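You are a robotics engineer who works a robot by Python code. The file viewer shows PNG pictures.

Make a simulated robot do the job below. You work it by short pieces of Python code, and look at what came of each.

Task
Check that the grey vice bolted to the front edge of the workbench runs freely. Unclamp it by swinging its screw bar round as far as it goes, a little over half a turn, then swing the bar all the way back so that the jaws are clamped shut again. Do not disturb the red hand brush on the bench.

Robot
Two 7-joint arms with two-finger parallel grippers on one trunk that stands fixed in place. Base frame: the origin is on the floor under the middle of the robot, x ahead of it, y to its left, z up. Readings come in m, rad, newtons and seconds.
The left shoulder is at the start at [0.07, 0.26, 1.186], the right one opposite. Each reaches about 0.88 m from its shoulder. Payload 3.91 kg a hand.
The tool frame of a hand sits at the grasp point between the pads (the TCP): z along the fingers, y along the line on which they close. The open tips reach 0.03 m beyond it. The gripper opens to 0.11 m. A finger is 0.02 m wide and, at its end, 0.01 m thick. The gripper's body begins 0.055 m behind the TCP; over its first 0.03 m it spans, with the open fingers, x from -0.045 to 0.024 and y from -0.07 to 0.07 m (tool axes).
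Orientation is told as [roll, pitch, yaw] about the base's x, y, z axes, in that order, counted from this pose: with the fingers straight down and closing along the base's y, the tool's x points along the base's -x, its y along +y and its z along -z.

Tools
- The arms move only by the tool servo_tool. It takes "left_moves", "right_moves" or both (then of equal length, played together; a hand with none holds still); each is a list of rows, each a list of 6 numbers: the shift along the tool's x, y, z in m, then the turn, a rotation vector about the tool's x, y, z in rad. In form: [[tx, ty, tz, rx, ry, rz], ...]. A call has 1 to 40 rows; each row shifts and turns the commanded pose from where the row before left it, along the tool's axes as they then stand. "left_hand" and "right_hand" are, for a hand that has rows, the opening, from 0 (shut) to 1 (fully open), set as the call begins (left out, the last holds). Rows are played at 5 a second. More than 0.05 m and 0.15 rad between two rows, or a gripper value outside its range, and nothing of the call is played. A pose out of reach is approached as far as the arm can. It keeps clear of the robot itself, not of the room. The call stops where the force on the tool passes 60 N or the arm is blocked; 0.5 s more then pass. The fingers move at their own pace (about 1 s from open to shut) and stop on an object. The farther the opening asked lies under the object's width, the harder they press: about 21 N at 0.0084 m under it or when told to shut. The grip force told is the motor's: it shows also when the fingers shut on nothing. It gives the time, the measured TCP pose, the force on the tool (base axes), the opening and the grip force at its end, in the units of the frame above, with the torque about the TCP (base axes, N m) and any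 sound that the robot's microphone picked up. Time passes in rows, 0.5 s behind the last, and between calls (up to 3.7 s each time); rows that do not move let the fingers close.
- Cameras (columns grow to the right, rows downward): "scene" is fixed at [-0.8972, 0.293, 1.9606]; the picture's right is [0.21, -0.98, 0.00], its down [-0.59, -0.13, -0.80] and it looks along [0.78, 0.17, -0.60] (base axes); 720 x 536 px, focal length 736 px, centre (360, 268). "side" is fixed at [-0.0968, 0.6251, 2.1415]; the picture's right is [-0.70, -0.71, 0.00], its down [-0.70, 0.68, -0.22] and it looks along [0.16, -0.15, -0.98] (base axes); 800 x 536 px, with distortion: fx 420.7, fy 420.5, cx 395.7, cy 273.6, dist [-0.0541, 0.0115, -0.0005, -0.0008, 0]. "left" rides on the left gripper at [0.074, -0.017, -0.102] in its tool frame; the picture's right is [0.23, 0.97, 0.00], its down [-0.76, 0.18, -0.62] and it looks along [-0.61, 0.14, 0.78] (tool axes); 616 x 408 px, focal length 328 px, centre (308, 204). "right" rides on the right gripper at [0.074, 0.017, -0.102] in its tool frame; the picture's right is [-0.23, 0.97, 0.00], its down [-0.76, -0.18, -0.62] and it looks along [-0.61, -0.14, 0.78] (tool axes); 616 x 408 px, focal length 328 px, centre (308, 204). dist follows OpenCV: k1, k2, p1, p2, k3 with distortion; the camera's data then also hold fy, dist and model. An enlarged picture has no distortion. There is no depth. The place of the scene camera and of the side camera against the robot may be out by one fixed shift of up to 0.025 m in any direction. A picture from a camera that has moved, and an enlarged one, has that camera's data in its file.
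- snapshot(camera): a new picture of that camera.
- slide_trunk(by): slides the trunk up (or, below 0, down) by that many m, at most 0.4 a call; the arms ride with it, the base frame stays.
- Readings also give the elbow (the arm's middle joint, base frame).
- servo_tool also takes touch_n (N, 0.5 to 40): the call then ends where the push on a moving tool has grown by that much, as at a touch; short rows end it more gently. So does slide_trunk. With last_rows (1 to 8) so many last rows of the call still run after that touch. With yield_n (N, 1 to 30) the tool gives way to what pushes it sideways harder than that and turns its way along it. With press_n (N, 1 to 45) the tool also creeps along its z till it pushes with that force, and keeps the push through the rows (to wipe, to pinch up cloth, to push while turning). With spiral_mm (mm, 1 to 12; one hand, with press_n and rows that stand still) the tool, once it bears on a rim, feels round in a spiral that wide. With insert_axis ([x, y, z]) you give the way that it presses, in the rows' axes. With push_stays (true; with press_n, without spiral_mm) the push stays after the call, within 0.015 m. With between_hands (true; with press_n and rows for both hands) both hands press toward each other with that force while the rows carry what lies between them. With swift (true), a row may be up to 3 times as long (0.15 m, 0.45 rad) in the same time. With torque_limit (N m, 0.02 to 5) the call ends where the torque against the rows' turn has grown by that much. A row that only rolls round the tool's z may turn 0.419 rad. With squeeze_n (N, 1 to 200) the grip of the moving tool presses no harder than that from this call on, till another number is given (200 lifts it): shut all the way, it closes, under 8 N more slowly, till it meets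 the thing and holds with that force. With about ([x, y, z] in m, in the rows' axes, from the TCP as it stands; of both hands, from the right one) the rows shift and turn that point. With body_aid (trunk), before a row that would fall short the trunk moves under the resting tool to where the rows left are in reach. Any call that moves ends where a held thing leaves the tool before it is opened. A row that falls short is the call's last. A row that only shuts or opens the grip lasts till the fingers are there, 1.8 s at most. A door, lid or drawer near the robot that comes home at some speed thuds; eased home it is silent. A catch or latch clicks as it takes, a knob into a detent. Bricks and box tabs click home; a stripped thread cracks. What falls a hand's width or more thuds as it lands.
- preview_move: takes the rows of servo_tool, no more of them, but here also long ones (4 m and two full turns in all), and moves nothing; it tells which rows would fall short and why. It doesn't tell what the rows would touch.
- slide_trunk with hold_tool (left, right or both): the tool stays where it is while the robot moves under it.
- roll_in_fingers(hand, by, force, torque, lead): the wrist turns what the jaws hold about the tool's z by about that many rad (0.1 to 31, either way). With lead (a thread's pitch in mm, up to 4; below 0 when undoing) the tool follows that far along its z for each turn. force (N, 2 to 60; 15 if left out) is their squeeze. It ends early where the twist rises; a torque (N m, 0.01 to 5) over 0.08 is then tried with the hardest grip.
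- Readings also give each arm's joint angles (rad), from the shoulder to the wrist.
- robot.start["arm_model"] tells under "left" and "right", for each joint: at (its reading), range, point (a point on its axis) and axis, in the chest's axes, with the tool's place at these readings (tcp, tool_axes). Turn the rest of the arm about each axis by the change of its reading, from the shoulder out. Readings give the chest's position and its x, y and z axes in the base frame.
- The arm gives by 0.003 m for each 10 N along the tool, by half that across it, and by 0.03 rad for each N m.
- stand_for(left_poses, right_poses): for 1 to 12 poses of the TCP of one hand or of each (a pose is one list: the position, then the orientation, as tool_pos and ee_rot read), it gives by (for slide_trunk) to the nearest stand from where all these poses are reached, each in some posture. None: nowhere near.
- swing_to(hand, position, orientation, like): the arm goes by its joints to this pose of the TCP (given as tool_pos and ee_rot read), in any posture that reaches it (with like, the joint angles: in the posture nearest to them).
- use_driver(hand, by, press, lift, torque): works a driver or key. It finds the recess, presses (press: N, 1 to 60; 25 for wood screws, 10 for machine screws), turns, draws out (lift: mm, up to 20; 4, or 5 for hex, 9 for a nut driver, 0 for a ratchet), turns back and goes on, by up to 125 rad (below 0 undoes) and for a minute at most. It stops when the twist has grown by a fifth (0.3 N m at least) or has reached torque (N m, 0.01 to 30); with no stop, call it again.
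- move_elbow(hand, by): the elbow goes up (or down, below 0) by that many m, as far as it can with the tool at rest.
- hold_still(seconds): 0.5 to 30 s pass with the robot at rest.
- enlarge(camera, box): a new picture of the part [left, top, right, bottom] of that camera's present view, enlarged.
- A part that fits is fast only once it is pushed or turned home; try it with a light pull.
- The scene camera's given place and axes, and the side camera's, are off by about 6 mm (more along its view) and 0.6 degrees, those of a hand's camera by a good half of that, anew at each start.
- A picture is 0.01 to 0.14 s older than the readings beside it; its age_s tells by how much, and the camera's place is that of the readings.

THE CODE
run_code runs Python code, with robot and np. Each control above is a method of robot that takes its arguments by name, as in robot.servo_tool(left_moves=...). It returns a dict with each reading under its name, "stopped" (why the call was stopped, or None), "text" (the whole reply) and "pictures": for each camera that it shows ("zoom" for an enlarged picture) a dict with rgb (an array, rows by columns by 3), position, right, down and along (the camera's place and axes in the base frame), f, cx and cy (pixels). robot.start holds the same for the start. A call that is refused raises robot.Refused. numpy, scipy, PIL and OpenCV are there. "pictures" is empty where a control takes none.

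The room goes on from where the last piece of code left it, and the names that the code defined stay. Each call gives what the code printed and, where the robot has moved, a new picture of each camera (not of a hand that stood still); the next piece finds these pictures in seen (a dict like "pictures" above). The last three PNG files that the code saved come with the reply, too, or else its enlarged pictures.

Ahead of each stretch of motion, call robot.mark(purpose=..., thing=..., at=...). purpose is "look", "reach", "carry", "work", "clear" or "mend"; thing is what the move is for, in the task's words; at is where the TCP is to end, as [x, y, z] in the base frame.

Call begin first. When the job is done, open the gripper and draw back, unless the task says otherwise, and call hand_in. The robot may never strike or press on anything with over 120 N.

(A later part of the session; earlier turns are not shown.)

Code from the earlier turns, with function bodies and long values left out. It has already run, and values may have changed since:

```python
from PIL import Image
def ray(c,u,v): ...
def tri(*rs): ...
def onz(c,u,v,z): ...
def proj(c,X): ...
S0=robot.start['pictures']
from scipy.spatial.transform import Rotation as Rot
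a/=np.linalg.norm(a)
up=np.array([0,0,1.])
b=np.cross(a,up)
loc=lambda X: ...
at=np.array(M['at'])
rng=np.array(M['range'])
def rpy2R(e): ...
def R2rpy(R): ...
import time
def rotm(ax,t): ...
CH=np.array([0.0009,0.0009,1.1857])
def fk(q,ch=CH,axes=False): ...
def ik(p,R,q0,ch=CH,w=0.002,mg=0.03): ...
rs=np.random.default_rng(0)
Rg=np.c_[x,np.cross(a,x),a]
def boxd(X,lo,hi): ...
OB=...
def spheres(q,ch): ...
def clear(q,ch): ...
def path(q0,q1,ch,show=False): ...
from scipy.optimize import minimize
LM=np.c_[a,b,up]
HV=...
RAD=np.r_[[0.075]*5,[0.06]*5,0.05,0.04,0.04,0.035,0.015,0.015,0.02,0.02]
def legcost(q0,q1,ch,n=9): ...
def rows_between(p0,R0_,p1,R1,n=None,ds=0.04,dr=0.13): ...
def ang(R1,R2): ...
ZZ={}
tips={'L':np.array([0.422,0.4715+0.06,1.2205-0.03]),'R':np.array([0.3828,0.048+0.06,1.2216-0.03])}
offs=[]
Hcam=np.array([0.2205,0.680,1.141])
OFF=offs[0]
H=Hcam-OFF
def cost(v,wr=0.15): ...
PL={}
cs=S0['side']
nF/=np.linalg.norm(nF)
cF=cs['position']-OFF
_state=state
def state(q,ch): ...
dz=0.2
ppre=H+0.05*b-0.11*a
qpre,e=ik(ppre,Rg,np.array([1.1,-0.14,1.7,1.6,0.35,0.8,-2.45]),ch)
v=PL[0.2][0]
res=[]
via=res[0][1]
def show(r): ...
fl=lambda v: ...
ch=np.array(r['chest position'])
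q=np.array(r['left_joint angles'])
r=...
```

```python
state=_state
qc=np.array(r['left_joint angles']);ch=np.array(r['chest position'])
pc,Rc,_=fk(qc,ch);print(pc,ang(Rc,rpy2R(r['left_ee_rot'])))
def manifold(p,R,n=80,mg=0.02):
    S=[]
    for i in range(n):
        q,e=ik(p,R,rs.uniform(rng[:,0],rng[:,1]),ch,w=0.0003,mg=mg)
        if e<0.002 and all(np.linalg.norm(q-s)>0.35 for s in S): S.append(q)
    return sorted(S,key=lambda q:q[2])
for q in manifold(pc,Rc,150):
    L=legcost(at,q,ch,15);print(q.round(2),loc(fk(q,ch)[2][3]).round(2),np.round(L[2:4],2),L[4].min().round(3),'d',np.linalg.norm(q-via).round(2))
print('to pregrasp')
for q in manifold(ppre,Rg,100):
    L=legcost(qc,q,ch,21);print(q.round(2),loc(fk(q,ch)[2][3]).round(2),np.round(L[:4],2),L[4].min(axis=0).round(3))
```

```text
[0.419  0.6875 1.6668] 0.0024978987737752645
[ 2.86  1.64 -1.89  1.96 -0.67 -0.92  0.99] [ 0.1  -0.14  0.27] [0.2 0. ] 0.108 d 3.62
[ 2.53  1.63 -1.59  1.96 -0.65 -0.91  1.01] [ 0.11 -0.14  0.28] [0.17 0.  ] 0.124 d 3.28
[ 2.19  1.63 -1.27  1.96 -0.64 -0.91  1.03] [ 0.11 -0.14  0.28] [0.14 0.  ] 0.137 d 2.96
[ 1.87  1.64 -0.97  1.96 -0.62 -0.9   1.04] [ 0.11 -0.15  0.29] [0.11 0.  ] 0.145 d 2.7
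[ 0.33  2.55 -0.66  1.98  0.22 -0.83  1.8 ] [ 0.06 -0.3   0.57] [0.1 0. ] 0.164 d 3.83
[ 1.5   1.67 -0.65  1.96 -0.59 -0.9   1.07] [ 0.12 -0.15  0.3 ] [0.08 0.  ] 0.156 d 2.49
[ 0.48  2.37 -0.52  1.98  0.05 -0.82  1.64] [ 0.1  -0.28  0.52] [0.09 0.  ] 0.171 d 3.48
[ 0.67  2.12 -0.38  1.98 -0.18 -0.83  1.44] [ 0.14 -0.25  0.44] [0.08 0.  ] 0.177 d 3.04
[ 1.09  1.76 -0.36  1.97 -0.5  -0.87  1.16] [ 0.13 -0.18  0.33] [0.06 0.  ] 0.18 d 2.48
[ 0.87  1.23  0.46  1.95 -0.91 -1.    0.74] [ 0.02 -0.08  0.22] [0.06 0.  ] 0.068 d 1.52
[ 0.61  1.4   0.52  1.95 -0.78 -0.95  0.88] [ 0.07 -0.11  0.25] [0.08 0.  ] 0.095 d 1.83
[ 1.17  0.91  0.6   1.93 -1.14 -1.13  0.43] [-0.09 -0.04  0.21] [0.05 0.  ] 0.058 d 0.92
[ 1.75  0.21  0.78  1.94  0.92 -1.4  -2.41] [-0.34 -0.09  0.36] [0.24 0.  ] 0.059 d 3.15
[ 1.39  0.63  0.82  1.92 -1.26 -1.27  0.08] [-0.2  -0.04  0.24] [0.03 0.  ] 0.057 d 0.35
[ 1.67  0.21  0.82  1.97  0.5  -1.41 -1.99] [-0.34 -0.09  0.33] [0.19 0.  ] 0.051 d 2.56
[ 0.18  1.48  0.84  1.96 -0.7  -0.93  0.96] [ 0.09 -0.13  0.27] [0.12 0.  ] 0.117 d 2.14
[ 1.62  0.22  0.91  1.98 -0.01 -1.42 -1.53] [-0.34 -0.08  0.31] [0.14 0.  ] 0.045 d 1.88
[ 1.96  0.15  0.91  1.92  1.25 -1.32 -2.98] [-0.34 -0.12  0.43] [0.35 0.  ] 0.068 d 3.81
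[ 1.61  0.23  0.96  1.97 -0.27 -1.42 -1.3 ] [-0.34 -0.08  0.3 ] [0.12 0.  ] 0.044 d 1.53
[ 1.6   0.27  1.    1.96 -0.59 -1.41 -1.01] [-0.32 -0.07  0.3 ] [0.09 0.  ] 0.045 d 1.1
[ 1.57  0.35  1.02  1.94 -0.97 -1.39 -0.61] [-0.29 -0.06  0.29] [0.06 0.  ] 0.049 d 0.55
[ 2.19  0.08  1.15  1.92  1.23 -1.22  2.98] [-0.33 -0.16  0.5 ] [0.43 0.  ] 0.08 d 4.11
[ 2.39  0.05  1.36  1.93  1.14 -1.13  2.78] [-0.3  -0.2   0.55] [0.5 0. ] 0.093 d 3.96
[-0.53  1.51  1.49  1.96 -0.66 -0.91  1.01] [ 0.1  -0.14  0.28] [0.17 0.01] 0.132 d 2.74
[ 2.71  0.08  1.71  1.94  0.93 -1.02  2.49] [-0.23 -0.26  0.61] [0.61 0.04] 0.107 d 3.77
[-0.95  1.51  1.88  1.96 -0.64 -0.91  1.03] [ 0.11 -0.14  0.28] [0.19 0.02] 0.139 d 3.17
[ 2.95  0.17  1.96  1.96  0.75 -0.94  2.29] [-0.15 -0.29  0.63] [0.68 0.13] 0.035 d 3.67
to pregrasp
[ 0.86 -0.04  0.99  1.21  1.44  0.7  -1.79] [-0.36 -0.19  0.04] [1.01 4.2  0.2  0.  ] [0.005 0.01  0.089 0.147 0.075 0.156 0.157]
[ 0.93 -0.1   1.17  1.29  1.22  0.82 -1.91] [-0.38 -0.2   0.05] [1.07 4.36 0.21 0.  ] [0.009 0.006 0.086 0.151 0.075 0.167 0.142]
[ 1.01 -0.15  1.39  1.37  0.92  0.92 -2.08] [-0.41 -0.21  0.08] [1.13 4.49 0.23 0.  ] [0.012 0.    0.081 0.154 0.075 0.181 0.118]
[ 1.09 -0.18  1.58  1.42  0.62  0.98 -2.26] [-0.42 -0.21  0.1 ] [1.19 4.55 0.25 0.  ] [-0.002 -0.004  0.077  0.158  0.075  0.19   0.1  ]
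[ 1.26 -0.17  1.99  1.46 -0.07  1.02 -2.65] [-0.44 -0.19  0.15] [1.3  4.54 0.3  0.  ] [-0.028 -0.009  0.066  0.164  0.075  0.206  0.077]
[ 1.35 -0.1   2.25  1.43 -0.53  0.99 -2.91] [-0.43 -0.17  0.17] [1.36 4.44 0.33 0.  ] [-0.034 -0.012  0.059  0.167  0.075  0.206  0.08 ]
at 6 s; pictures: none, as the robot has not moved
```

```python
def cost(v,wr=0.15):
    ln,rot,dev,low,C=legcost(qc,v,ch,15)
    p,R,_=fk(v,ch)
    return ln+np.linalg.norm(p-ppre)+wr*(rot+ang(R,Rg))+20*max(0,ang(R,Rg)-amax)**2+0.02*(np.linalg.norm(v-qc)+np.linalg.norm(v-qpre))+200*max(0,dev-0.12)**2+200*max(0,low-0.02)**2+300*(np.maximum(0,0.06-C)**2).sum()
CAND={}
for amax in (0.2,0.5,0.9):
    res=[];lo=rng[:,0]+0.35;hi=rng[:,1]-0.35;lo[1]=-0.15
    for i in range(4):
        v0=np.clip(qpre+rs.normal(0,0.4,7),lo,hi)
        s=minimize(cost,v0,method='SLSQP',bounds=list(zip(lo,hi)),options={'maxiter':60});res.append((s.fun,s.x))
    res.sort(key=lambda r:r[0]);v=res[0][1];CAND[amax]=v
    p,R,J=fk(v,ch);L=legcost(qc,v,ch,31)
    print('amax',amax,round(res[0][0],3),v.round(2),loc(p).round(2),(R[:,2]@LM).round(2),(R[:,0]@LM).round(2),np.round(L[:4],2),L[4].min(axis=0).round(3))
    for q in manifold(p,R,120):
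        L=legcost(qc,q,ch,21);print('   ',q.round(2),loc(fk(q,ch)[2][3]).round(2),np.round(L[:4],2),L[4].min(axis=0).round(3))
```

```text
amax 0.2 1.803 [ 1.29  0.06  0.59  1.4   1.12  0.68 -2.65] [-0.14  0.13  0.37] [0.98 0.15 0.15] [ 0.16 -0.98 -0.06] [0.61 3.94 0.13 0.  ] [0.049 0.098 0.18  0.173 0.226 0.185 0.107]
    [ 1.25  0.2   0.32  1.3   1.45  0.5  -2.5 ] [-0.35 -0.1   0.18] [0.53 3.69 0.1  0.  ] [0.049 0.1   0.18  0.173 0.228 0.174 0.143]
    [ 1.34 -0.03  0.78  1.45  0.85  0.77 -2.79] [-0.42 -0.14  0.21] [0.67 4.07 0.15 0.  ] [0.051 0.102 0.182 0.174 0.23  0.191 0.082]
    [ 1.43 -0.13  1.04  1.5   0.48  0.84 -2.98] [-0.44 -0.16  0.24] [0.74 4.19 0.17 0.  ] [0.055 0.106 0.186 0.176 0.243 0.197 0.054]
    [ 1.65 -0.2   1.54  1.52 -0.27  0.86  2.91] [-0.46 -0.18  0.3 ] [0.88 4.45 0.24 0.  ] [0.069 0.125 0.2   0.182 0.281 0.206 0.026]
    [ 1.76 -0.18  1.76  1.49 -0.59  0.82  2.74] [-0.45 -0.18  0.34] [0.94 4.43 0.27 0.  ] [0.077 0.135 0.207 0.185 0.301 0.205 0.033]
    [ 1.85 -0.13  1.98  1.44 -0.89  0.76  2.58] [-0.43 -0.17  0.37] [1.   4.42 0.3  0.  ] [0.084 0.144 0.214 0.187 0.321 0.201 0.039]
    [ 1.94 -0.05  2.21  1.38 -1.19  0.65  2.43] [-0.41 -0.16  0.39] [1.08 4.41 0.33 0.  ] [0.092 0.151 0.219 0.188 0.341 0.198 0.059]
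    [ 2.02  0.04  2.43  1.3  -1.44  0.51  2.32] [-0.38 -0.14  0.41] [1.17 4.43 0.37 0.  ] [0.099 0.158 0.224 0.19  0.339 0.195 0.081]
amax 0.5 1.578 [ 1.27  0.32  0.28  1.36  1.12  0.28 -2.65] [-0.11  0.17  0.46] [0.88 0.33 0.34] [ 0.37 -0.93 -0.06] [0.4  3.18 0.1  0.  ] [0.056 0.107 0.186 0.176 0.246 0.161 0.163]
    [ 1.26  0.51 -0.08  1.26  1.45  0.04 -2.49] [-0.26 -0.05  0.2 ] [0.31 2.88 0.08 0.  ] [0.061 0.114 0.192 0.178 0.264 0.141 0.191]
    [ 1.27  0.34  0.25  1.35  1.15  0.26 -2.63] [-0.31 -0.08  0.2 ] [0.39 3.15 0.1  0.  ] [0.056 0.107 0.187 0.176 0.247 0.159 0.165]
    [ 1.34  0.14  0.62  1.44  0.72  0.44 -2.87] [-0.37 -0.1   0.21] [0.5  3.42 0.13 0.  ] [0.057 0.108 0.187 0.176 0.246 0.172 0.125]
    [ 1.6  -0.07  1.24  1.49 -0.08  0.54  2.98] [-0.43 -0.15  0.29] [0.69 4.5  0.2  0.  ] [0.071 0.125 0.2   0.183 0.283 0.178 0.062]
    [ 1.85 -0.08  1.74  1.45 -0.69  0.45  2.65] [-0.42 -0.16  0.37] [0.87 4.47 0.28 0.  ] [0.088 0.147 0.216 0.188 0.329 0.178 0.058]
    [ 2.04  0.01  2.12  1.36 -1.11  0.28  2.42] [-0.38 -0.15  0.43] [1.05 4.48 0.35 0.01] [0.101 0.163 0.227 0.192 0.363 0.178 0.078]
    [ 2.16  0.13  2.43  1.28 -1.41  0.08  2.28] [-0.34 -0.14  0.46] [1.22 4.52 0.42 0.03] [0.111 0.173 0.233 0.193 0.381 0.178 0.109]
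amax 0.9 1.324 [ 0.99  1.35 -0.51  1.46  1.12 -1.21 -1.53] [0.03 0.24 0.45] [0.64 0.75 0.18] [ 0.77 -0.64 -0.06] [0.27 1.75 0.08 0.  ] [0.087 0.15  0.209 0.18  0.4   0.103 0.257]
    [ 2.39  1.53 -2.14  1.52  0.79 -1.38 -0.97] [ 0.08 -0.12  0.29] [0.45 1.62 0.1  0.06] [0.118 0.192 0.223 0.154 0.431 0.095 0.257]
    [ 1.95  1.52 -1.69  1.51  0.85 -1.37 -1.04] [ 0.07 -0.11  0.29] [0.36 1.62 0.09 0.02] [0.129 0.2   0.24  0.173 0.43  0.1   0.257]
    [ 1.57  1.51 -1.29  1.5   0.91 -1.35 -1.12] [ 0.07 -0.11  0.28] [0.3  1.63 0.08 0.  ] [0.129 0.195 0.246 0.185 0.428 0.103 0.257]
    [-0.37  2.55 -0.51  1.48 -0.99 -0.75  1.9 ] [-0.1  -0.16  0.55] [0.22 1.45 0.04 0.01] [0.282 0.344 0.309 0.31  0.444 0.098 0.229]
    [ 0.39  1.73 -0.15  1.57  0.03 -1.43 -0.2 ] [ 0.1  -0.14  0.34] [0.22 1.55 0.04 0.  ] [0.188 0.253 0.282 0.233 0.444 0.1   0.257]
    [ 0.37  1.69 -0.14  1.56  0.3  -1.43 -0.44] [ 0.1  -0.14  0.32] [0.23 1.58 0.04 0.  ] [0.175 0.243 0.276 0.225 0.442 0.1   0.257]
    [ 0.32  1.77 -0.06  1.57 -0.28 -1.43  0.1 ] [ 0.1  -0.14  0.35] [0.22 1.51 0.03 0.  ] [0.204 0.265 0.29  0.245 0.444 0.099 0.257]
    [-0.12  2.18 -0.05  1.45 -1.14 -1.12  1.38] [ 0.02 -0.15  0.48] [0.21 1.44 0.03 0.  ] [0.289 0.339 0.309 0.31  0.444 0.094 0.257]
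    [ 0.97  1.01  0.03  1.46  1.09 -0.89 -2.03] [-0.06 -0.06  0.18] [0.34 1.94 0.1  0.  ] [0.049 0.099 0.18  0.173 0.322 0.103 0.257]
    [ 0.16  1.65  0.06  1.54  0.57 -1.41 -0.71] [ 0.09 -0.13  0.31] [0.25 1.64 0.05 0.  ] [0.159 0.228 0.267 0.214 0.437 0.098 0.257]
    [ 0.14  1.85  0.1   1.52 -0.73 -1.39  0.57] [ 0.09 -0.14  0.38] [0.22 1.48 0.03 0.  ] [0.231 0.288 0.302 0.271 0.444 0.097 0.257]
    [ 0.    1.97  0.13  1.48 -1.01 -1.31  0.96] [ 0.06 -0.14  0.42] [0.22 1.46 0.04 0.  ] [0.258 0.31  0.309 0.294 0.444 0.095 0.257]
    [ 1.06  0.8   0.28  1.49  0.96 -0.72 -2.28] [-0.13 -0.05  0.17] [0.4  2.09 0.12 0.  ] [0.053 0.104 0.184 0.175 0.277 0.103 0.256]
    [ 1.16  0.65  0.46  1.51  0.83 -0.59 -2.46] [-0.19 -0.05  0.18] [0.47 2.23 0.14 0.  ] [0.058 0.11  0.189 0.177 0.261 0.103 0.23 ]
    [ 1.28  0.51  0.66  1.53  0.67 -0.49 -2.64] [-0.24 -0.05  0.2 ] [0.54 2.37 0.17 0.  ] [0.066 0.12  0.196 0.18  0.27  0.103 0.203]
    [-0.47  1.62  0.71  1.52  0.75 -1.39 -0.92] [ 0.08 -0.12  0.3 ] [0.36 1.71 0.09 0.  ] [0.145 0.213 0.259 0.205 0.433 0.09  0.257]
    [ 1.55  0.31  1.03  1.56  0.34 -0.36 -2.98] [-0.31 -0.07  0.28] [0.72 2.65 0.25 0.  ] [0.082 0.14  0.211 0.188 0.314 0.103 0.16 ]
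    [-0.84  1.62  1.09  1.51  0.81 -1.38 -0.98] [ 0.08 -0.11  0.29] [0.44 1.75 0.13 0.  ] [0.14  0.208 0.256 0.203 0.431 0.084 0.257]
    [-1.13  1.62  1.39  1.51  0.84 -1.37 -1.03] [ 0.07 -0.11  0.29] [0.5  1.78 0.16 0.  ] [0.136 0.203 0.254 0.201 0.43  0.08  0.257]
    [ 1.84  0.2   1.4   1.57  0.01 -0.32  2.98] [-0.33 -0.09  0.38] [0.94 4.88 0.34 0.  ] [0.1   0.162 0.227 0.193 0.359 0.103 0.138]
    [ 2.06  0.19  1.67  1.57 -0.23 -0.34  2.76] [-0.32 -0.11  0.44] [1.12 4.87 0.41 0.01] [0.114 0.176 0.237 0.197 0.384 0.103 0.134]
    [ 2.23  0.23  1.88  1.56 -0.42 -0.38  2.58] [-0.29 -0.13  0.49] [1.28 4.88 0.46 0.03] [0.123 0.187 0.245 0.198 0.398 0.103 0.149]
    [ 2.7   0.52  2.52  1.5  -0.92 -0.67  2.01] [-0.13 -0.16  0.55] [1.86 4.95 0.64 0.2 ] [0.092 0.181 0.211 0.169 0.427 0.103 0.223]
at 6 s; pictures: none, as the robot has not moved
```

```python
def frame(zl,xl):
    z=LM@np.array(zl,float);z/=np.linalg.norm(z);x=LM@np.array(xl,float);x-=z*(x@z);x/=np.linalg.norm(x);return np.c_[x,np.cross(z,x),z]
for Lp,zl,xl in (([-0.14,0.13,0.37],[0.98,0.15,0.15],[0.2,-0.85,-0.5]),([-0.12,0.14,0.40],[0.95,0.25,0.2],[0.3,-0.85,-0.5])):
    p2=H+LM@np.array(Lp);R2=frame(zl,xl);print(Lp,ang(Rc,R2),ang(R2,Rg),ang(Rc,Rg))
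    for q in manifold(p2,R2,200,mg=0.0):
        L=legcost(qc,q,ch,21);print('   ',q.round(2),loc(fk(q,ch)[2][3]).round(2),np.round(L[:4],2),L[4].min(axis=0).round(3))
    q2,e=ik(p2,R2,np.array([1.38,-0.06,0.9,1.47,0.65,0.8,-2.4]),ch);q=q2.copy();rv=Rot.from_matrix(R2.T@Rg).as_rotvec()
    for i,t in enumerate(np.linspace(0,1,21)):
        q,e=ik(p2+(ppre-p2)*t,R2@Rot.from_rotvec(rv*t).as_matrix(),q,ch)
        if i%5==0: print(' >',q.round(2),round(e,3),loc(fk(q,ch)[2][3]).round(2),state(q,ch)[2].round(2))
```

```text
[-0.14, 0.13, 0.37] 1.7321208249582936 0.5767093711400613 2.095260149234231
    [ 1.25  0.22  0.3   1.27  1.47  0.49 -2.01] [-0.35 -0.1   0.18] [0.53 3.39 0.1  0.  ] [0.05  0.1   0.181 0.173 0.23  0.163 0.147]
    [ 1.3   0.05  0.62  1.39  1.08  0.7  -2.19] [-0.39 -0.13  0.2 ] [0.62 3.67 0.13 0.  ] [0.049 0.099 0.18  0.173 0.228 0.174 0.106]
    [ 1.38 -0.07  0.91  1.46  0.68  0.81 -2.41] [-0.43 -0.15  0.22] [0.7  3.85 0.16 0.  ] [0.055 0.104 0.185 0.176 0.236 0.178 0.071]
    [ 1.49 -0.15  1.18  1.5   0.26  0.86 -2.63] [-0.45 -0.17  0.25] [0.78 3.93 0.19 0.  ] [0.059 0.111 0.19  0.178 0.252 0.181 0.045]
    [ 1.58 -0.18  1.39  1.51 -0.05  0.87 -2.79] [-0.45 -0.18  0.28] [0.84 3.95 0.22 0.  ] [0.064 0.119 0.195 0.18  0.268 0.182 0.033]
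    [ 1.7  -0.18  1.66  1.49 -0.44  0.85 -3.  ] [-0.45 -0.18  0.32] [0.91 3.92 0.25 0.  ] [0.073 0.13  0.204 0.183 0.292 0.183 0.033]
    [ 1.9  -0.07  2.12  1.39 -1.08  0.7   2.94] [-0.42 -0.16  0.38] [1.05 4.78 0.32 0.  ] [0.089 0.148 0.217 0.188 0.333 0.193 0.055]
    [ 2.    0.03  2.39  1.3  -1.4   0.53  2.79] [-0.39 -0.14  0.41] [1.15 4.8  0.36 0.  ] [0.098 0.157 0.223 0.19  0.34  0.191 0.081]
 > [ 1.38 -0.07  0.91  1.46  0.67  0.81 -2.41] 0.0 [-0.43 -0.15  0.22] [0.27 0.32 0.31 0.32 0.28 0.2  0.07]
 > [ 1.25 -0.13  1.    1.56  0.71  0.81 -2.39] 0.0 [-0.43 -0.17  0.17] [0.18 0.22 0.3  0.32 0.23 0.22 0.07]
 > [ 1.15 -0.17  1.12  1.58  0.75  0.83 -2.33] 0.0 [-0.43 -0.19  0.13] [0.11 0.13 0.22 0.32 0.2  0.24 0.08]
 > [ 1.08 -0.19  1.27  1.52  0.79  0.87 -2.24] 0.0 [-0.43 -0.21  0.1 ] [0.09 0.07 0.16 0.32 0.16 0.26 0.1 ]
 > [ 1.04 -0.16  1.44  1.38  0.83  0.94 -2.14] 0.0 [-0.41 -0.21  0.08] [0.09 0.07 0.14 0.31 0.07 0.27 0.11]
[-0.12, 0.14, 0.4] 1.6474019513088878 0.6264487563342696 2.095260149234231
    [ 1.21  0.34  0.15  1.36  1.47  0.26 -2.11] [-0.31 -0.08  0.18] [0.44 3.06 0.08 0.  ] [0.05  0.1   0.181 0.172 0.23  0.163 0.168]
    [ 1.23  0.2   0.38  1.43  1.22  0.42 -2.21] [-0.35 -0.1   0.18] [0.5  3.28 0.1  0.  ] [0.048 0.098 0.179 0.173 0.225 0.173 0.146]
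    [ 1.28  0.09  0.58  1.48  0.98  0.52 -2.32] [-0.38 -0.12  0.19] [0.56 3.44 0.12 0.  ] [0.049 0.098 0.18  0.173 0.226 0.178 0.118]
    [ 1.35 -0.02  0.82  1.53  0.67  0.61 -2.47] [-0.41 -0.14  0.21] [0.63 3.58 0.15 0.  ] [0.052 0.104 0.183 0.175 0.234 0.183 0.086]
    [ 1.56 -0.16  1.29  1.57  0.03  0.68 -2.79] [-0.45 -0.17  0.28] [0.78 3.72 0.21 0.  ] [0.065 0.118 0.195 0.18  0.268 0.185 0.041]
    [ 1.73 -0.17  1.62  1.55 -0.41  0.65 -3.  ] [-0.45 -0.17  0.33] [0.89 3.7  0.26 0.  ] [0.076 0.134 0.207 0.184 0.299 0.184 0.037]
    [ 1.96 -0.08  2.08  1.48 -0.98  0.52  3.  ] [-0.41 -0.16  0.4 ] [1.06 4.82 0.34 0.  ] [0.093 0.154 0.221 0.189 0.344 0.189 0.05 ]
    [ 2.07  0.02  2.34  1.41 -1.28  0.38  2.87] [-0.38 -0.15  0.43] [1.18 4.84 0.39 0.  ] [0.102 0.163 0.227 0.191 0.365 0.189 0.078]
 > [ 1.37 -0.03  0.85  1.53  0.62  0.62 -2.49] 0.0 [-0.42 -0.14  0.22] [0.29 0.33 0.31 0.32 0.28 0.19 0.08]
 > [ 1.23 -0.1   0.94  1.62  0.67  0.66 -2.47] 0.0 [-0.43 -0.17  0.16] [0.19 0.24 0.31 0.32 0.23 0.22 0.08]
 > [ 1.13 -0.16  1.07  1.63  0.73  0.73 -2.39] 0.0 [-0.43 -0.19  0.12] [0.11 0.14 0.23 0.32 0.19 0.24 0.09]
 > [ 1.06 -0.19  1.23  1.55  0.78  0.82 -2.28] 0.0 [-0.42 -0.21  0.1 ] [0.09 0.06 0.16 0.32 0.17 0.26 0.1 ]
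 > [ 1.04 -0.16  1.44  1.38  0.83  0.94 -2.13] 0.0 [-0.41 -0.21  0.08] [0.09 0.07 0.14 0.31 0.07 0.27 0.11]
at 6 s; pictures: none, as the robot has not moved
```

```python
robot.mark(purpose='reach',thing='screw bar of the grey vice',at=fl(p2))
try:
    r=robot.swing_to(hand='left',position=fl(p2),orientation=fl(R2rpy(R2)),like=fl(q2));show(r);print(q2,p2)
    pn=np.array(r['left_tool_pos']);Rn=rpy2R(r['left_ee_rot'])
    print(robot.preview_move(left_moves=rows_between(pn,Rn,ppre,Rg))['text'])
except robot.Refused as e: print('refused',e)
```

```text
refused it found no way there; nothing moved
at 6 s; pictures: scene, side
```

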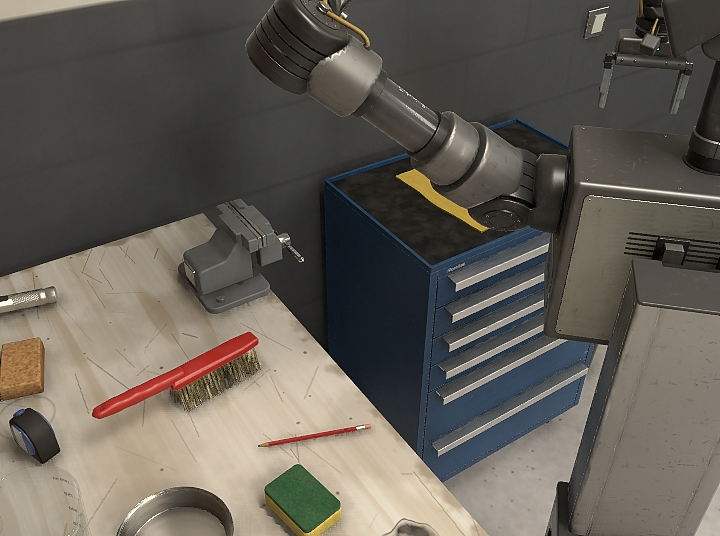

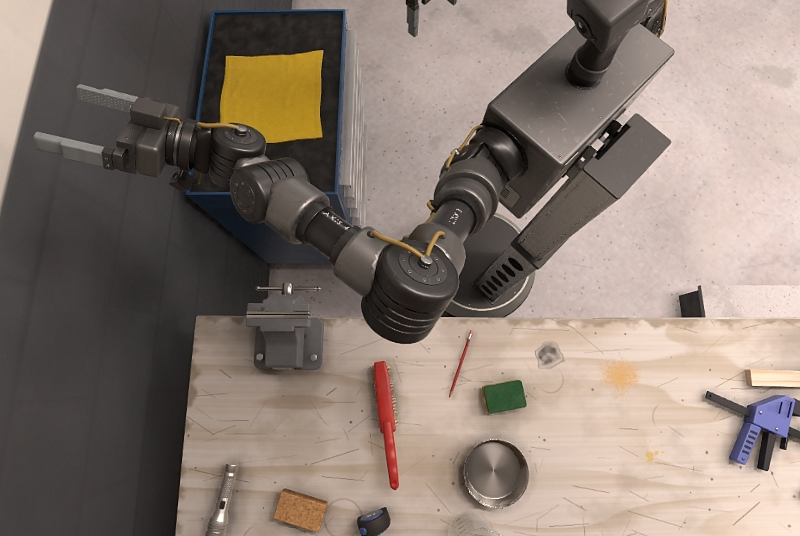

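```python
pn=np.array(r['left_tool_pos']);Rn=rpy2R(r['left_ee_rot'])
def rows_of(poses):
    rows=[]
    for (p0_,Ra),(p1,Rb) in zip(poses[:-1],poses[1:]):
        rows.append(fl(np.r_[Ra.T@(p1-p0_),Rot.from_matrix(Ra.T@Rb).as_rotvec()]))
    return rows
def pv(rows):
    try: return robot.preview_move(left_moves=rows)
    except robot.Refused as e: return {'text':'refused '+str(e)}
t0=time.time()
o=pv(rows_between(pn,Rn,ppre,Rg));print(o.keys(),o['text'],time.time()-t0)
print('via p2',pv(rows_between(pn,Rn,p2,R2)+rows_between(p2,R2,ppre,Rg))['text'])
poses=[(pn,Rn)]+[fk(qc+(q2-qc)*t,ch)[:2] for t in np.linspace(0,1,29)[1:]]
print('joint trace',pv(rows_of(poses)+rows_between(p2,R2,ppre,Rg))['text'])
for p,R in poses[::4]: print(loc(p).round(2),(R[:,2]@LM).round(2),(R[:,0]@LM).round(2))
poses=[(pn,Rn)]+[fk(via+(qpre-via)*t,ch)[:2] for t in np.linspace(0,1,29)[1:]]
print('via trace',pv(rows_of(poses))['text'],time.time()-t0)
```

```text
dict_keys(['stopped', 'text', 'left hand would fall short', 'pictures']) left hand would fall short: row 5, 6, 7, 8, 9, 10, 11, 12, 13, 14, 15, 16, 17 (row 5: joint 2, 7 at its end (1 is at the shoulder); short by 0.024 m and 0.087 rad; another posture of the arm reaches the last pose; with body_aid the robot looks for a place from which the rows are in reach) 0.3546407222747803
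via p2 left hand would fall short: row 8, 9, 10, 11, 12, 13, 14, 15, 16, 17, 18, 19, 20, 21, 22 (row 8: joint 6 at its end (1 is at the shoulder); short by 0.004 m and 0.052 rad; another posture of the arm reaches the last pose; with body_aid the robot looks for a place from which the rows are in reach)
joint trace every row is in reach
[-0.11  0.13  0.55] [-0.1   0.93  0.36] [ 0.46  0.36 -0.81]
[-0.17  0.13  0.58] [-0.34  0.81  0.48] [ 0.49  0.59 -0.64]
[-0.18  0.1   0.64] [-0.39  0.57  0.72] [ 0.49  0.79 -0.36]
[-0.13  0.06  0.68] [-0.2   0.3   0.93] [ 0.61  0.78 -0.13]
[-0.05  0.05  0.67] [0.18 0.11 0.98] [ 0.81  0.55 -0.21]
[-0.    0.07  0.6 ] [0.57 0.06 0.82] [ 0.81  0.16 -0.57]
[-0.02  0.12  0.5 ] [0.84 0.12 0.52] [ 0.53 -0.35 -0.77]
[-0.12  0.14  0.4 ] [0.95 0.25 0.2 ] [ 0.32 -0.82 -0.48]
via trace every row is in reach 2.0341265201568604
at 6 s; pictures: scene, side
```

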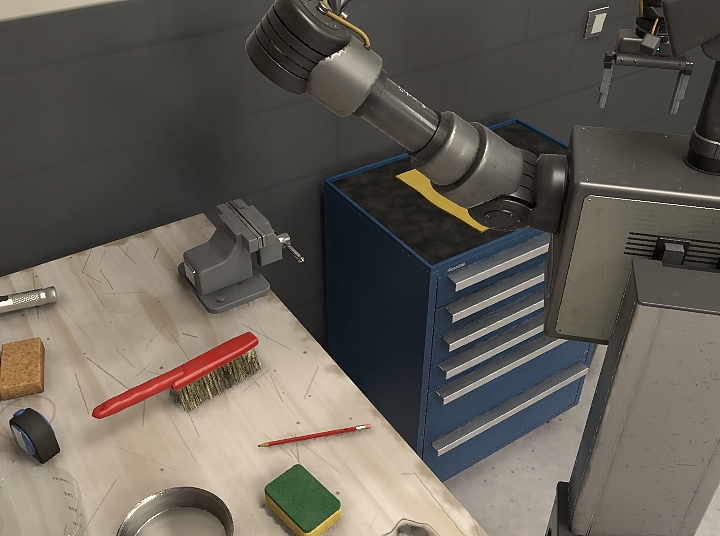

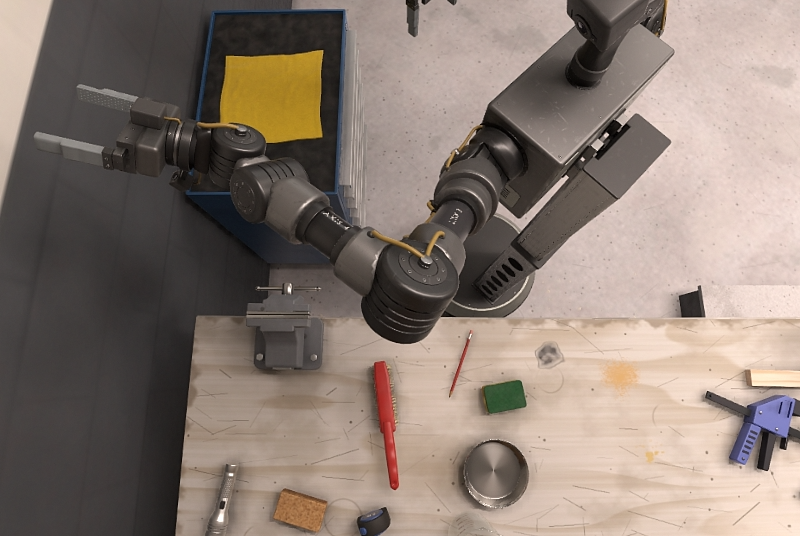

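```python
def arc_poses(p,R,C,ax,ths): return [(C+rotm(ax,t)@(p-C),rotm(ax,t)@R) for t in ths]
pg=H+0.05*b-0.018*a
tail=rows_between(ppre,Rg,pg,Rg)+rows_of(arc_poses(pg,Rg,H,a,np.linspace(0,-3.7,10)))
def resample(poses,ds=0.045,dr=0.14):
    s=np.r_[0,np.cumsum([max(np.linalg.norm(B[0]-A[0])/ds,ang(A[1],B[1])/dr) for A,B in zip(poses[:-1],poses[1:])])]
    n=int(np.ceil(s[-1]));out=[]
    for t in np.linspace(0,s[-1],n+1):
        i=min(np.searchsorted(s,t,side='right')-1,len(poses)-2);f=(t-s[i])/(s[i+1]-s[i]+1e-12);A,B=poses[i],poses[i+1]
        out.append((A[0]+f*(B[0]-A[0]),A[1]@Rot.from_rotvec(f*Rot.from_matrix(A[1].T@B[1]).as_rotvec()).as_matrix()))
    return out
TR={'via':[(pn,Rn)]+[fk(via+(qpre-via)*t,ch)[:2] for t in np.linspace(0,1,60)[1:-1]]+[(ppre,Rg)],
'joint':[(pn,Rn)]+[fk(qc+(q2-qc)*t,ch)[:2] for t in np.linspace(0,1,60)[1:]]+[(ppre,Rg)]}
for k,tr in TR.items():
    ps=resample(tr);print(k,len(ps)-1,pv((rows_of(ps)+tail)[:40])['text'])
    q=qc.copy()
    for i,(p,R) in enumerate(ps):
        q,e=ik(p,R,q,ch)
        if i%2==0:
            ms=manifold(p,R,40)
            print(i,loc(p).round(2),q.round(2),round(e,3),loc(fk(q,ch)[2][3]).round(2),state(q,ch)[2][:6].min().round(3),'worst',min(state(m,ch)[2][:6].min() for m in ms).round(3))
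```

```text
via 23 every row is in reach
0 [-0.11  0.13  0.55] [ 0.5   2.34 -0.51  1.98  0.02 -0.82  1.63] 0.0 [ 0.11 -0.28  0.51] 0.207 worst 0.063
2 [-0.12  0.15  0.56] [ 0.43  2.13 -0.56  1.88  0.65 -0.82  1.1 ] 0.0 [ 0.11 -0.22  0.45] 0.189 worst 0.013
4 [-0.1   0.18  0.53] [ 0.15  1.88 -0.35  1.73  1.17 -0.85  0.61] 0.0 [ 0.09 -0.15  0.38] 0.155 worst -0.005
6 [-0.07  0.2   0.48] [-1.08  1.69  0.98  1.6   1.44 -0.83  0.17] 0.001 [ 0.05 -0.1   0.29] 0.122 worst -0.014
8 [-0.05  0.21  0.41] [-1.12  1.71  0.91  1.44  1.44 -1.02  0.22] 0.049 [ 0.05 -0.09  0.29] 0.078 worst -0.008
10 [-0.04  0.21  0.33] [-0.62  2.16 -0.31  1.58  0.88 -1.98  1.31] 0.0 [-0.03 -0.09  0.42] 0.092 worst 0.035
12 [-0.04  0.21  0.26] [-0.81  1.83  0.4   1.58  0.01 -1.98  1.55] 0.013 [ 0.03 -0.09  0.33] 0.09 worst 0.054
14 [-0.04  0.19  0.2 ] [-1.12  1.79  0.64  1.55  0.26 -1.98  1.21] 0.045 [ 0.03 -0.08  0.29] 0.088 worst 0.099
16 [-0.05  0.17  0.14] [-1.12  1.73  0.54  1.63  0.45 -1.98  0.94] 0.091 [ 0.05 -0.09  0.28] 0.047 worst 0.095
18 [-0.07  0.14  0.09] [-1.12  1.66  0.48  1.73  0.53 -1.98  0.74] 0.138 [ 0.07 -0.11  0.27] 0.021 worst 0.069
20 [-0.08  0.1   0.05] [-1.12  1.6   0.41  1.82  0.57 -1.98  0.58] 0.183 [ 0.08 -0.12  0.26] -0.003 worst 0.051
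22 [-0.1   0.07  0.01] [ 0.87  0.52 -1.49  0.06  1.22 -1.98 -0.51] 0.094 [-0.23 -0.11  0.05] 0.024 worst 0.057
joint 35 every row is in reach
0 [-0.11  0.13  0.55] [ 0.5   2.34 -0.51  1.98  0.02 -0.82  1.63] 0.0 [ 0.11 -0.28  0.51] 0.207 worst 0.063
2 [-0.16  0.13  0.58] [ 0.44  2.27 -0.48  1.92  0.33 -0.67  1.28] 0.0 [ 0.11 -0.25  0.5 ] 0.215 worst 0.064
4 [-0.18  0.11  0.62] [ 0.41  2.19 -0.44  1.86  0.63 -0.56  0.95] 0.0 [ 0.1  -0.23  0.48] 0.235 worst 0.065
6 [-0.17  0.08  0.66] [ 0.38  2.11 -0.38  1.79  0.89 -0.5   0.64] 0.0 [ 0.1  -0.21  0.46] 0.249 worst 0.075
8 [-0.13  0.06  0.68] [ 0.32  2.02 -0.3   1.72  1.13 -0.47  0.35] 0.0 [ 0.1  -0.18  0.43] 0.25 worst 0.069
10 [-0.09  0.05  0.68] [ 0.21  1.94 -0.17  1.64  1.35 -0.48  0.08] 0.0 [ 0.09 -0.16  0.41] 0.251 worst 0.054
12 [-0.05  0.05  0.67] [-0.04  1.79  0.23  1.59  1.44 -0.42 -0.23] 0.0 [ 0.08 -0.13  0.36] 0.209 worst 0.052
14 [-0.02  0.06  0.64] [-1.12  1.7   1.5   1.55  1.44 -0.34 -0.53] 0.006 [ 0.05 -0.1   0.31] 0.152 worst 0.056
16 [-0.    0.07  0.6 ] [-1.12  1.69  1.53  1.49  1.44 -0.44 -0.65] 0.057 [ 0.05 -0.1   0.3 ] 0.151 worst 0.061
18 [0.   0.09 0.56] [-1.12  1.71  1.51  1.39  1.44 -0.59 -0.75] 0.105 [ 0.05 -0.1   0.31] 0.153 worst 0.075
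20 [-0.01  0.11  0.52] [-1.05  2.24  0.18  0.38  1.44 -1.98 -0.15] 0.092 [-0.11 -0.05  0.37] 0.102 worst 0.101
22 [-0.04  0.12  0.47] [-1.12  2.26  0.41  0.4   1.44 -1.98 -0.42] 0.094 [-0.13 -0.04  0.36] 0.096 worst 0.179
24 [-0.08  0.14  0.43] [-1.12  2.27  0.55  0.53  1.37 -1.98 -0.6 ] 0.109 [-0.13 -0.04  0.36] 0.09 worst 0.183
26 [-0.12  0.14  0.39] [-0.98  2.02  0.97  1.24  0.   -1.98  0.34] 0.122 [-0.04 -0.06  0.36] 0.086 worst 0.191
28 [-0.12  0.12  0.31] [-1.12  1.89  1.    1.39  0.09 -1.98  0.32] 0.159 [-0.01 -0.07  0.32] 0.094 worst 0.174
30 [-0.12  0.1   0.22] [-1.12  1.73  0.81  1.61  0.24 -1.98  0.29] 0.189 [ 0.04 -0.09  0.29] 0.105 worst 0.125
32 [-0.11  0.08  0.13] [-1.12  1.63  0.61  1.76  0.39 -1.98  0.3 ] 0.213 [ 0.07 -0.11  0.27] 0.031 worst 0.08
34 [-0.11  0.06  0.04] [ 0.93  0.53 -1.52  0.06  1.12 -1.98 -0.53] 0.117 [-0.24 -0.1   0.07] 0.037 worst 0.06
at 6 s; pictures: scene, side
```

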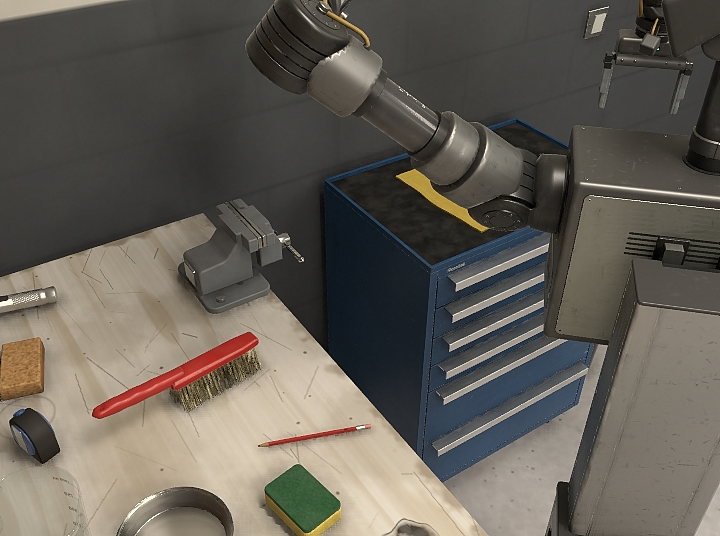

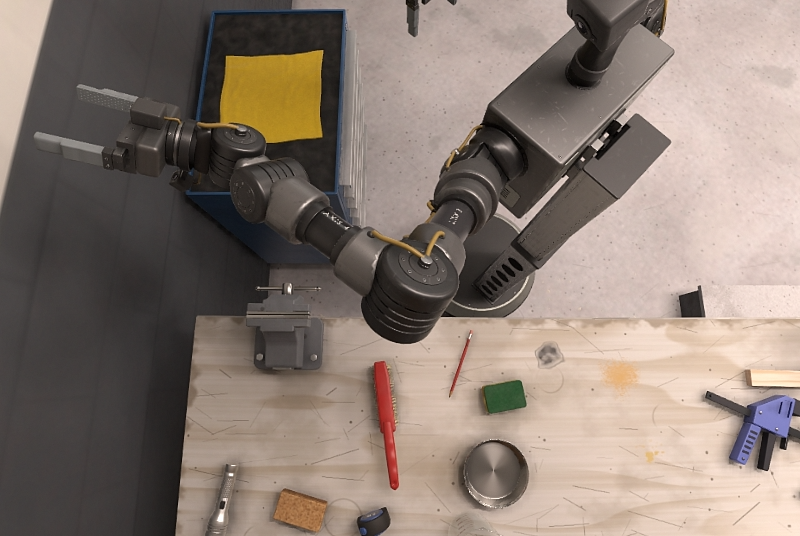

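```python
from scipy.interpolate import CubicSpline
from scipy.spatial.transform import RotationSpline
def spline(keys):
    s=np.r_[0,np.cumsum([max(np.linalg.norm(B[0]-A[0])/0.045,ang(A[1],B[1])/0.14) for A,B in zip(keys[:-1],keys[1:])])]
    cp=CubicSpline(s,[k[0] for k in keys],bc_type='natural');cr=RotationSpline(s,Rot.from_matrix([k[1] for k in keys]))
    return [(cp(t),cr(t).as_matrix()) for t in np.linspace(0,s[-1],120)]
K=lambda L,z,x:(H+LM@np.array(L),frame(z,x))
OPT={'A':[(pn,Rn),K([-0.11,0.10,0.65],[0.15,0.4,0.9],[0.7,0.6,-0.38]),K([-0.07,0.10,0.58],[0.65,0.2,0.73],[0.75,-0.1,-0.65]),K([-0.09,0.09,0.35],[0.93,0.1,0.35],[0.25,-0.85,-0.45]),(ppre,Rg)],
'B':[(pn,Rn),K([-0.15,0.09,0.63],[0.05,0.42,0.9],[0.7,0.6,-0.38]),K([-0.12,0.08,0.57],[0.5,0.2,0.84],[0.75,0.0,-0.55]),K([-0.10,0.07,0.35],[0.88,0.1,0.46],[0.35,-0.75,-0.45]),(ppre,Rg)],
'C':[(pn,Rn),K([-0.17,0.08,0.60],[0.0,0.42,0.9],[0.8,0.5,-0.3]),K([-0.15,0.07,0.53],[0.4,0.15,0.9],[0.85,-0.1,-0.45]),K([-0.12,0.06,0.32],[0.85,0.05,0.52],[0.35,-0.75,-0.45]),(ppre,Rg)]}
for k,keys in OPT.items():
    tr=spline(keys);TR[k]=tr;ps=resample(tr);print(k,len(ps)-1,pv((rows_of(ps)+tail)[:40])['text'])
    print(' fine',pv(rows_of(resample(tr,0.02,0.06))[:40])['text'])
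    out=[]
    for i,(p,R) in enumerate(ps):
        if i%2==0:
            ms=manifold(p,R,40);out.append((i,float(min(state(m,ch)[2][:6].min() for m in ms).round(3)),float(max(m[1] for m in ms).round(2))))
    print(out)
print(' fine joint',pv(rows_of(resample(TR['joint'],0.02,0.07))[:40])['text'])
```

```text
A 28 every row is in reach
 fine every row is in reach
[(0, 0.065, 2.55), (2, 0.038, 2.45), (4, 0.067, 2.44), (6, 0.075, 1.72), (8, 0.076, 2.52), (10, 0.09, 2.52), (12, 0.104, 1.04), (14, 0.113, 0.9), (16, 0.133, 0.73), (18, 0.163, 0.56), (20, 0.152, 0.28), (22, 0.122, 0.22), (24, 0.081, -0.02), (26, 0.054, -0.05), (28, 0.071, -0.04)]
B 28 every row is in reach
 fine every row is in reach
[(0, 0.085, 2.5), (2, 0.035, 2.55), (4, 0.035, 2.34), (6, 0.044, 1.44), (8, 0.056, 2.55), (10, 0.067, 1.24), (12, 0.078, 1.07), (14, 0.086, 0.91), (16, 0.105, 0.75), (18, 0.138, 0.54), (20, 0.118, 0.41), (22, 0.097, 0.23), (24, 0.079, 0.08), (26, 0.052, -0.01), (28, 0.071, -0.04)]
C 27 every row is in reach
 fine every row is in reach
[(0, 0.061, 2.36), (2, 0.028, 2.43), (4, 0.021, 1.65), (6, 0.03, 2.55), (8, 0.034, 1.76), (10, 0.037, 1.27), (12, 0.06, 1.09), (14, 0.06, 0.88), (16, 0.095, 0.67), (18, 0.109, 0.53), (20, 0.102, 0.33), (22, 0.092, 0.1), (24, 0.076, -0.06), (26, 0.057, -0.04)]
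 fine joint every row is in reach
at 6 s; pictures: scene, side
```

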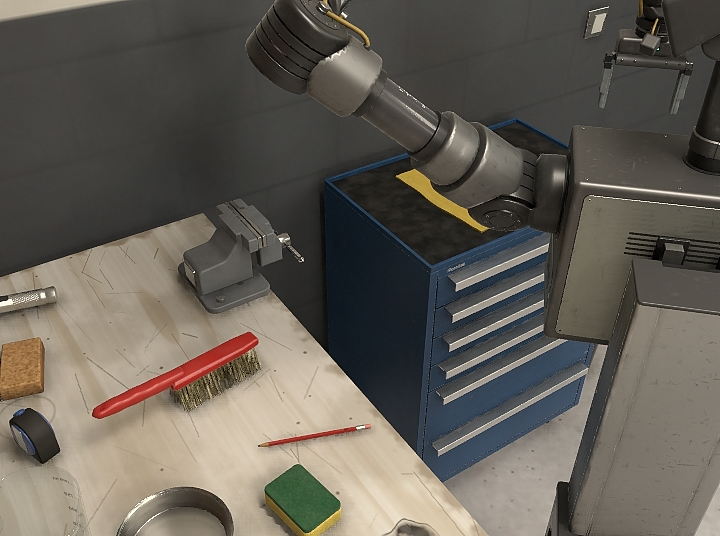

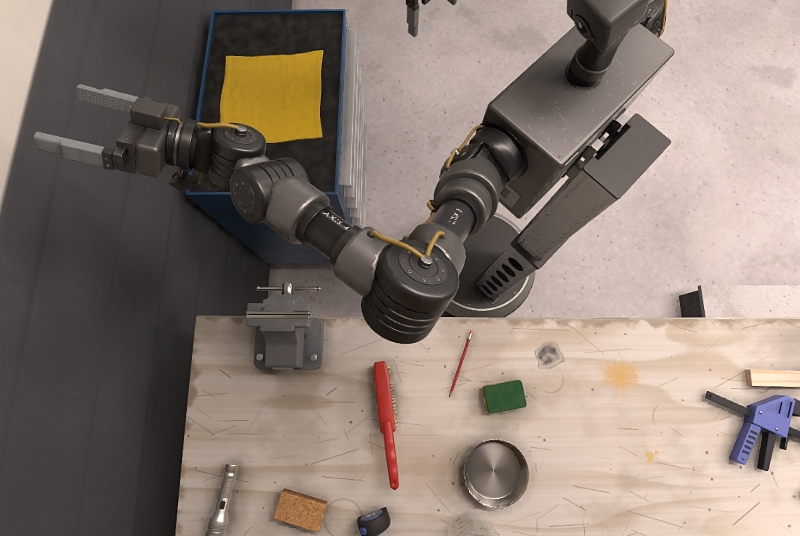

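```python
ps=resample(TR['A']);rows=rows_of(ps)
robot.mark(purpose='reach',thing='screw bar of the grey vice',at=fl(ppre))
r=robot.servo_tool(left_moves=rows[:16],left_hand=0.4);show(r)
err=np.linalg.norm(np.array(r['left_tool_pos'])-ps[16][0]);print(err,ang(rpy2R(r['left_ee_rot']),ps[16][1]))
if r['stopped'] is None and err<0.01 and r['left_joint angles'][1]<1.0:
    r=robot.servo_tool(left_moves=rows[16:]);show(r);print(ppre,R2rpy(Rg))
else: print(r['text'])
```

```text
stopped None t 11.5
  left_tool_pos [0.3698, 0.6867, 1.6141]
  left_ee_rot [2.444, -0.727, -0.069]
  left_force [0.6, 0.6, -0.6]
  left_wrist_torque [0.01, 0.03, 0.0]
  left_opening 0.0435
  left_grasp_force 0.0
  left_joint angles [1.094, 0.672, -0.082, 1.56, 1.351, 0.11, -1.812]
  left_elbow [0.3489, 0.4953, 1.2788]
  chest position [0.0008, -0.0008, 1.3843]
0.0010834869454304852 0.0038881344026254045
stopped None t 14.3
  left_tool_pos [0.3611, 0.6253, 1.1106]
  left_ee_rot [1.576, -0.001, 0.792]
  left_force [0.3, -0.1, -0.1]
  left_wrist_torque [0.0, 0.04, -0.02]
  left_opening 0.0435
  left_grasp_force 0.1
  left_joint angles [0.939, -0.099, 1.206, 1.283, 1.187, 0.843, -1.918]
  left_elbow [0.3824, 0.2514, 1.1699]
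  chest position [0.0012, -0.0005, 1.3847]
[0.3621 0.6246 1.1125] [1.5708 0.     0.7925]
at 14 s; pictures: scene, left, side
```

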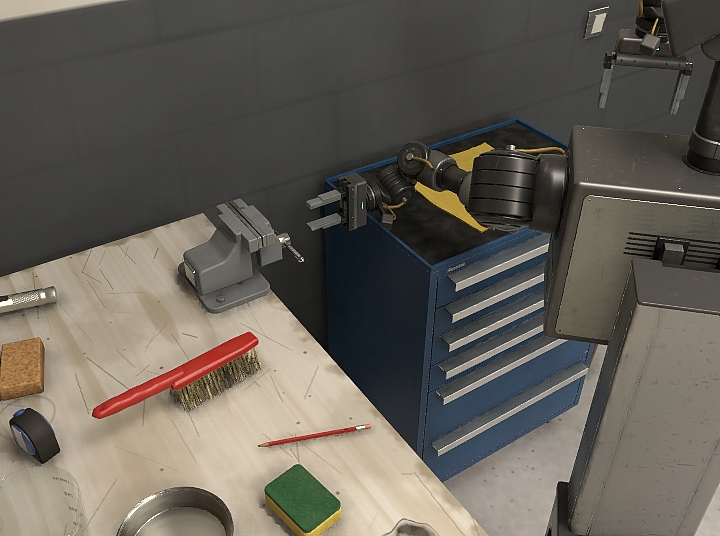

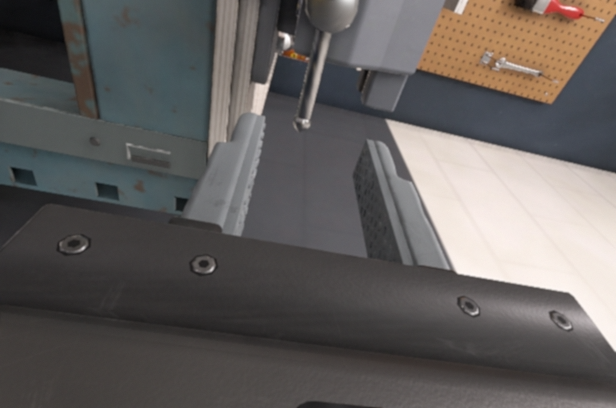

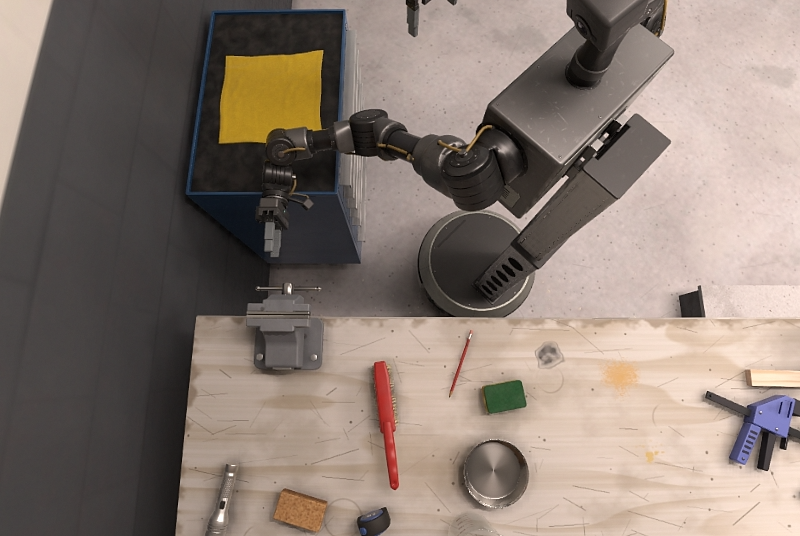

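```python
pn=np.array(r['left_tool_pos']);Rn=rpy2R(r['left_ee_rot']);op=r['left_opening'];PRE=(pn,Rn,op)
L1=seen['left'];print({k:v for k,v in L1.items() if k!='rgb'})
Ya=robot.enlarge(camera='scene',box=[250,180,370,270])['pictures']['zoom']
Yb=robot.enlarge(camera='side',box=[220,222,350,309])['pictures']['zoom']
Yc=robot.enlarge(camera='left',box=[190,0,460,180])['pictures']['zoom']
for n,z in zip('abc',(Ya,Yb,Yc)):
    Image.fromarray(z['rgb']).point(lambda p:int(255*(p/255)**0.75)).resize((z['rgb'].shape[1]*2,z['rgb'].shape[0]*2),Image.BICUBIC).save(n+'.png');print(z['f'],z['cx'],z['cy'],z['rgb'].shape)
for k,X in {'hubfront':H-0.013*a,'knob':H+0.0735*b,'tipU':pn+Rn@[0.01,op/2,0.03],'tipD':pn+Rn@[0.01,-op/2,0.03],'tipU2':pn+Rn@[-0.01,op/2,0.03]}.items(): print(k,2*proj(Yc,X),2*proj(Ya,X+OFF),2*proj(Yb,X+OFF))
```

```text
{'position': array([0.3848, 0.5   , 1.0936]), 'right': array([-0.158 , -0.1658,  0.9734]), 'down': array([0.9789, 0.103 , 0.1764]), 'along': array([-0.1295,  0.9807,  0.1461]), 'f': 327.5, 'cx': 308.0, 'cy': 204.0, 'age_s': 0.022}
4385.2 657.8 524.1 (536, 720, 3)
2559.0 1078.0 318.3 (538, 800, 3)
742.4 269.5 462.4 (408, 616, 3)
hubfront [645.5343  27.5558] [504.8923 686.5637] [845.3121 761.5733]
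knob [510.0282 554.2333] [225.157  502.9168] [471.7586 824.642 ]
tipU [768.4264 628.4282] [725.7761 354.4118] [639.345  415.2914]
tipD [337.7516 534.7102] [734.7889 568.7815] [699.8911 471.7407]
tipU2 [709.0768 791.1275] [666.6188 301.2303] [538.5293 414.9334]
at 14 s; pictures: a.png, b.png, c.png
```

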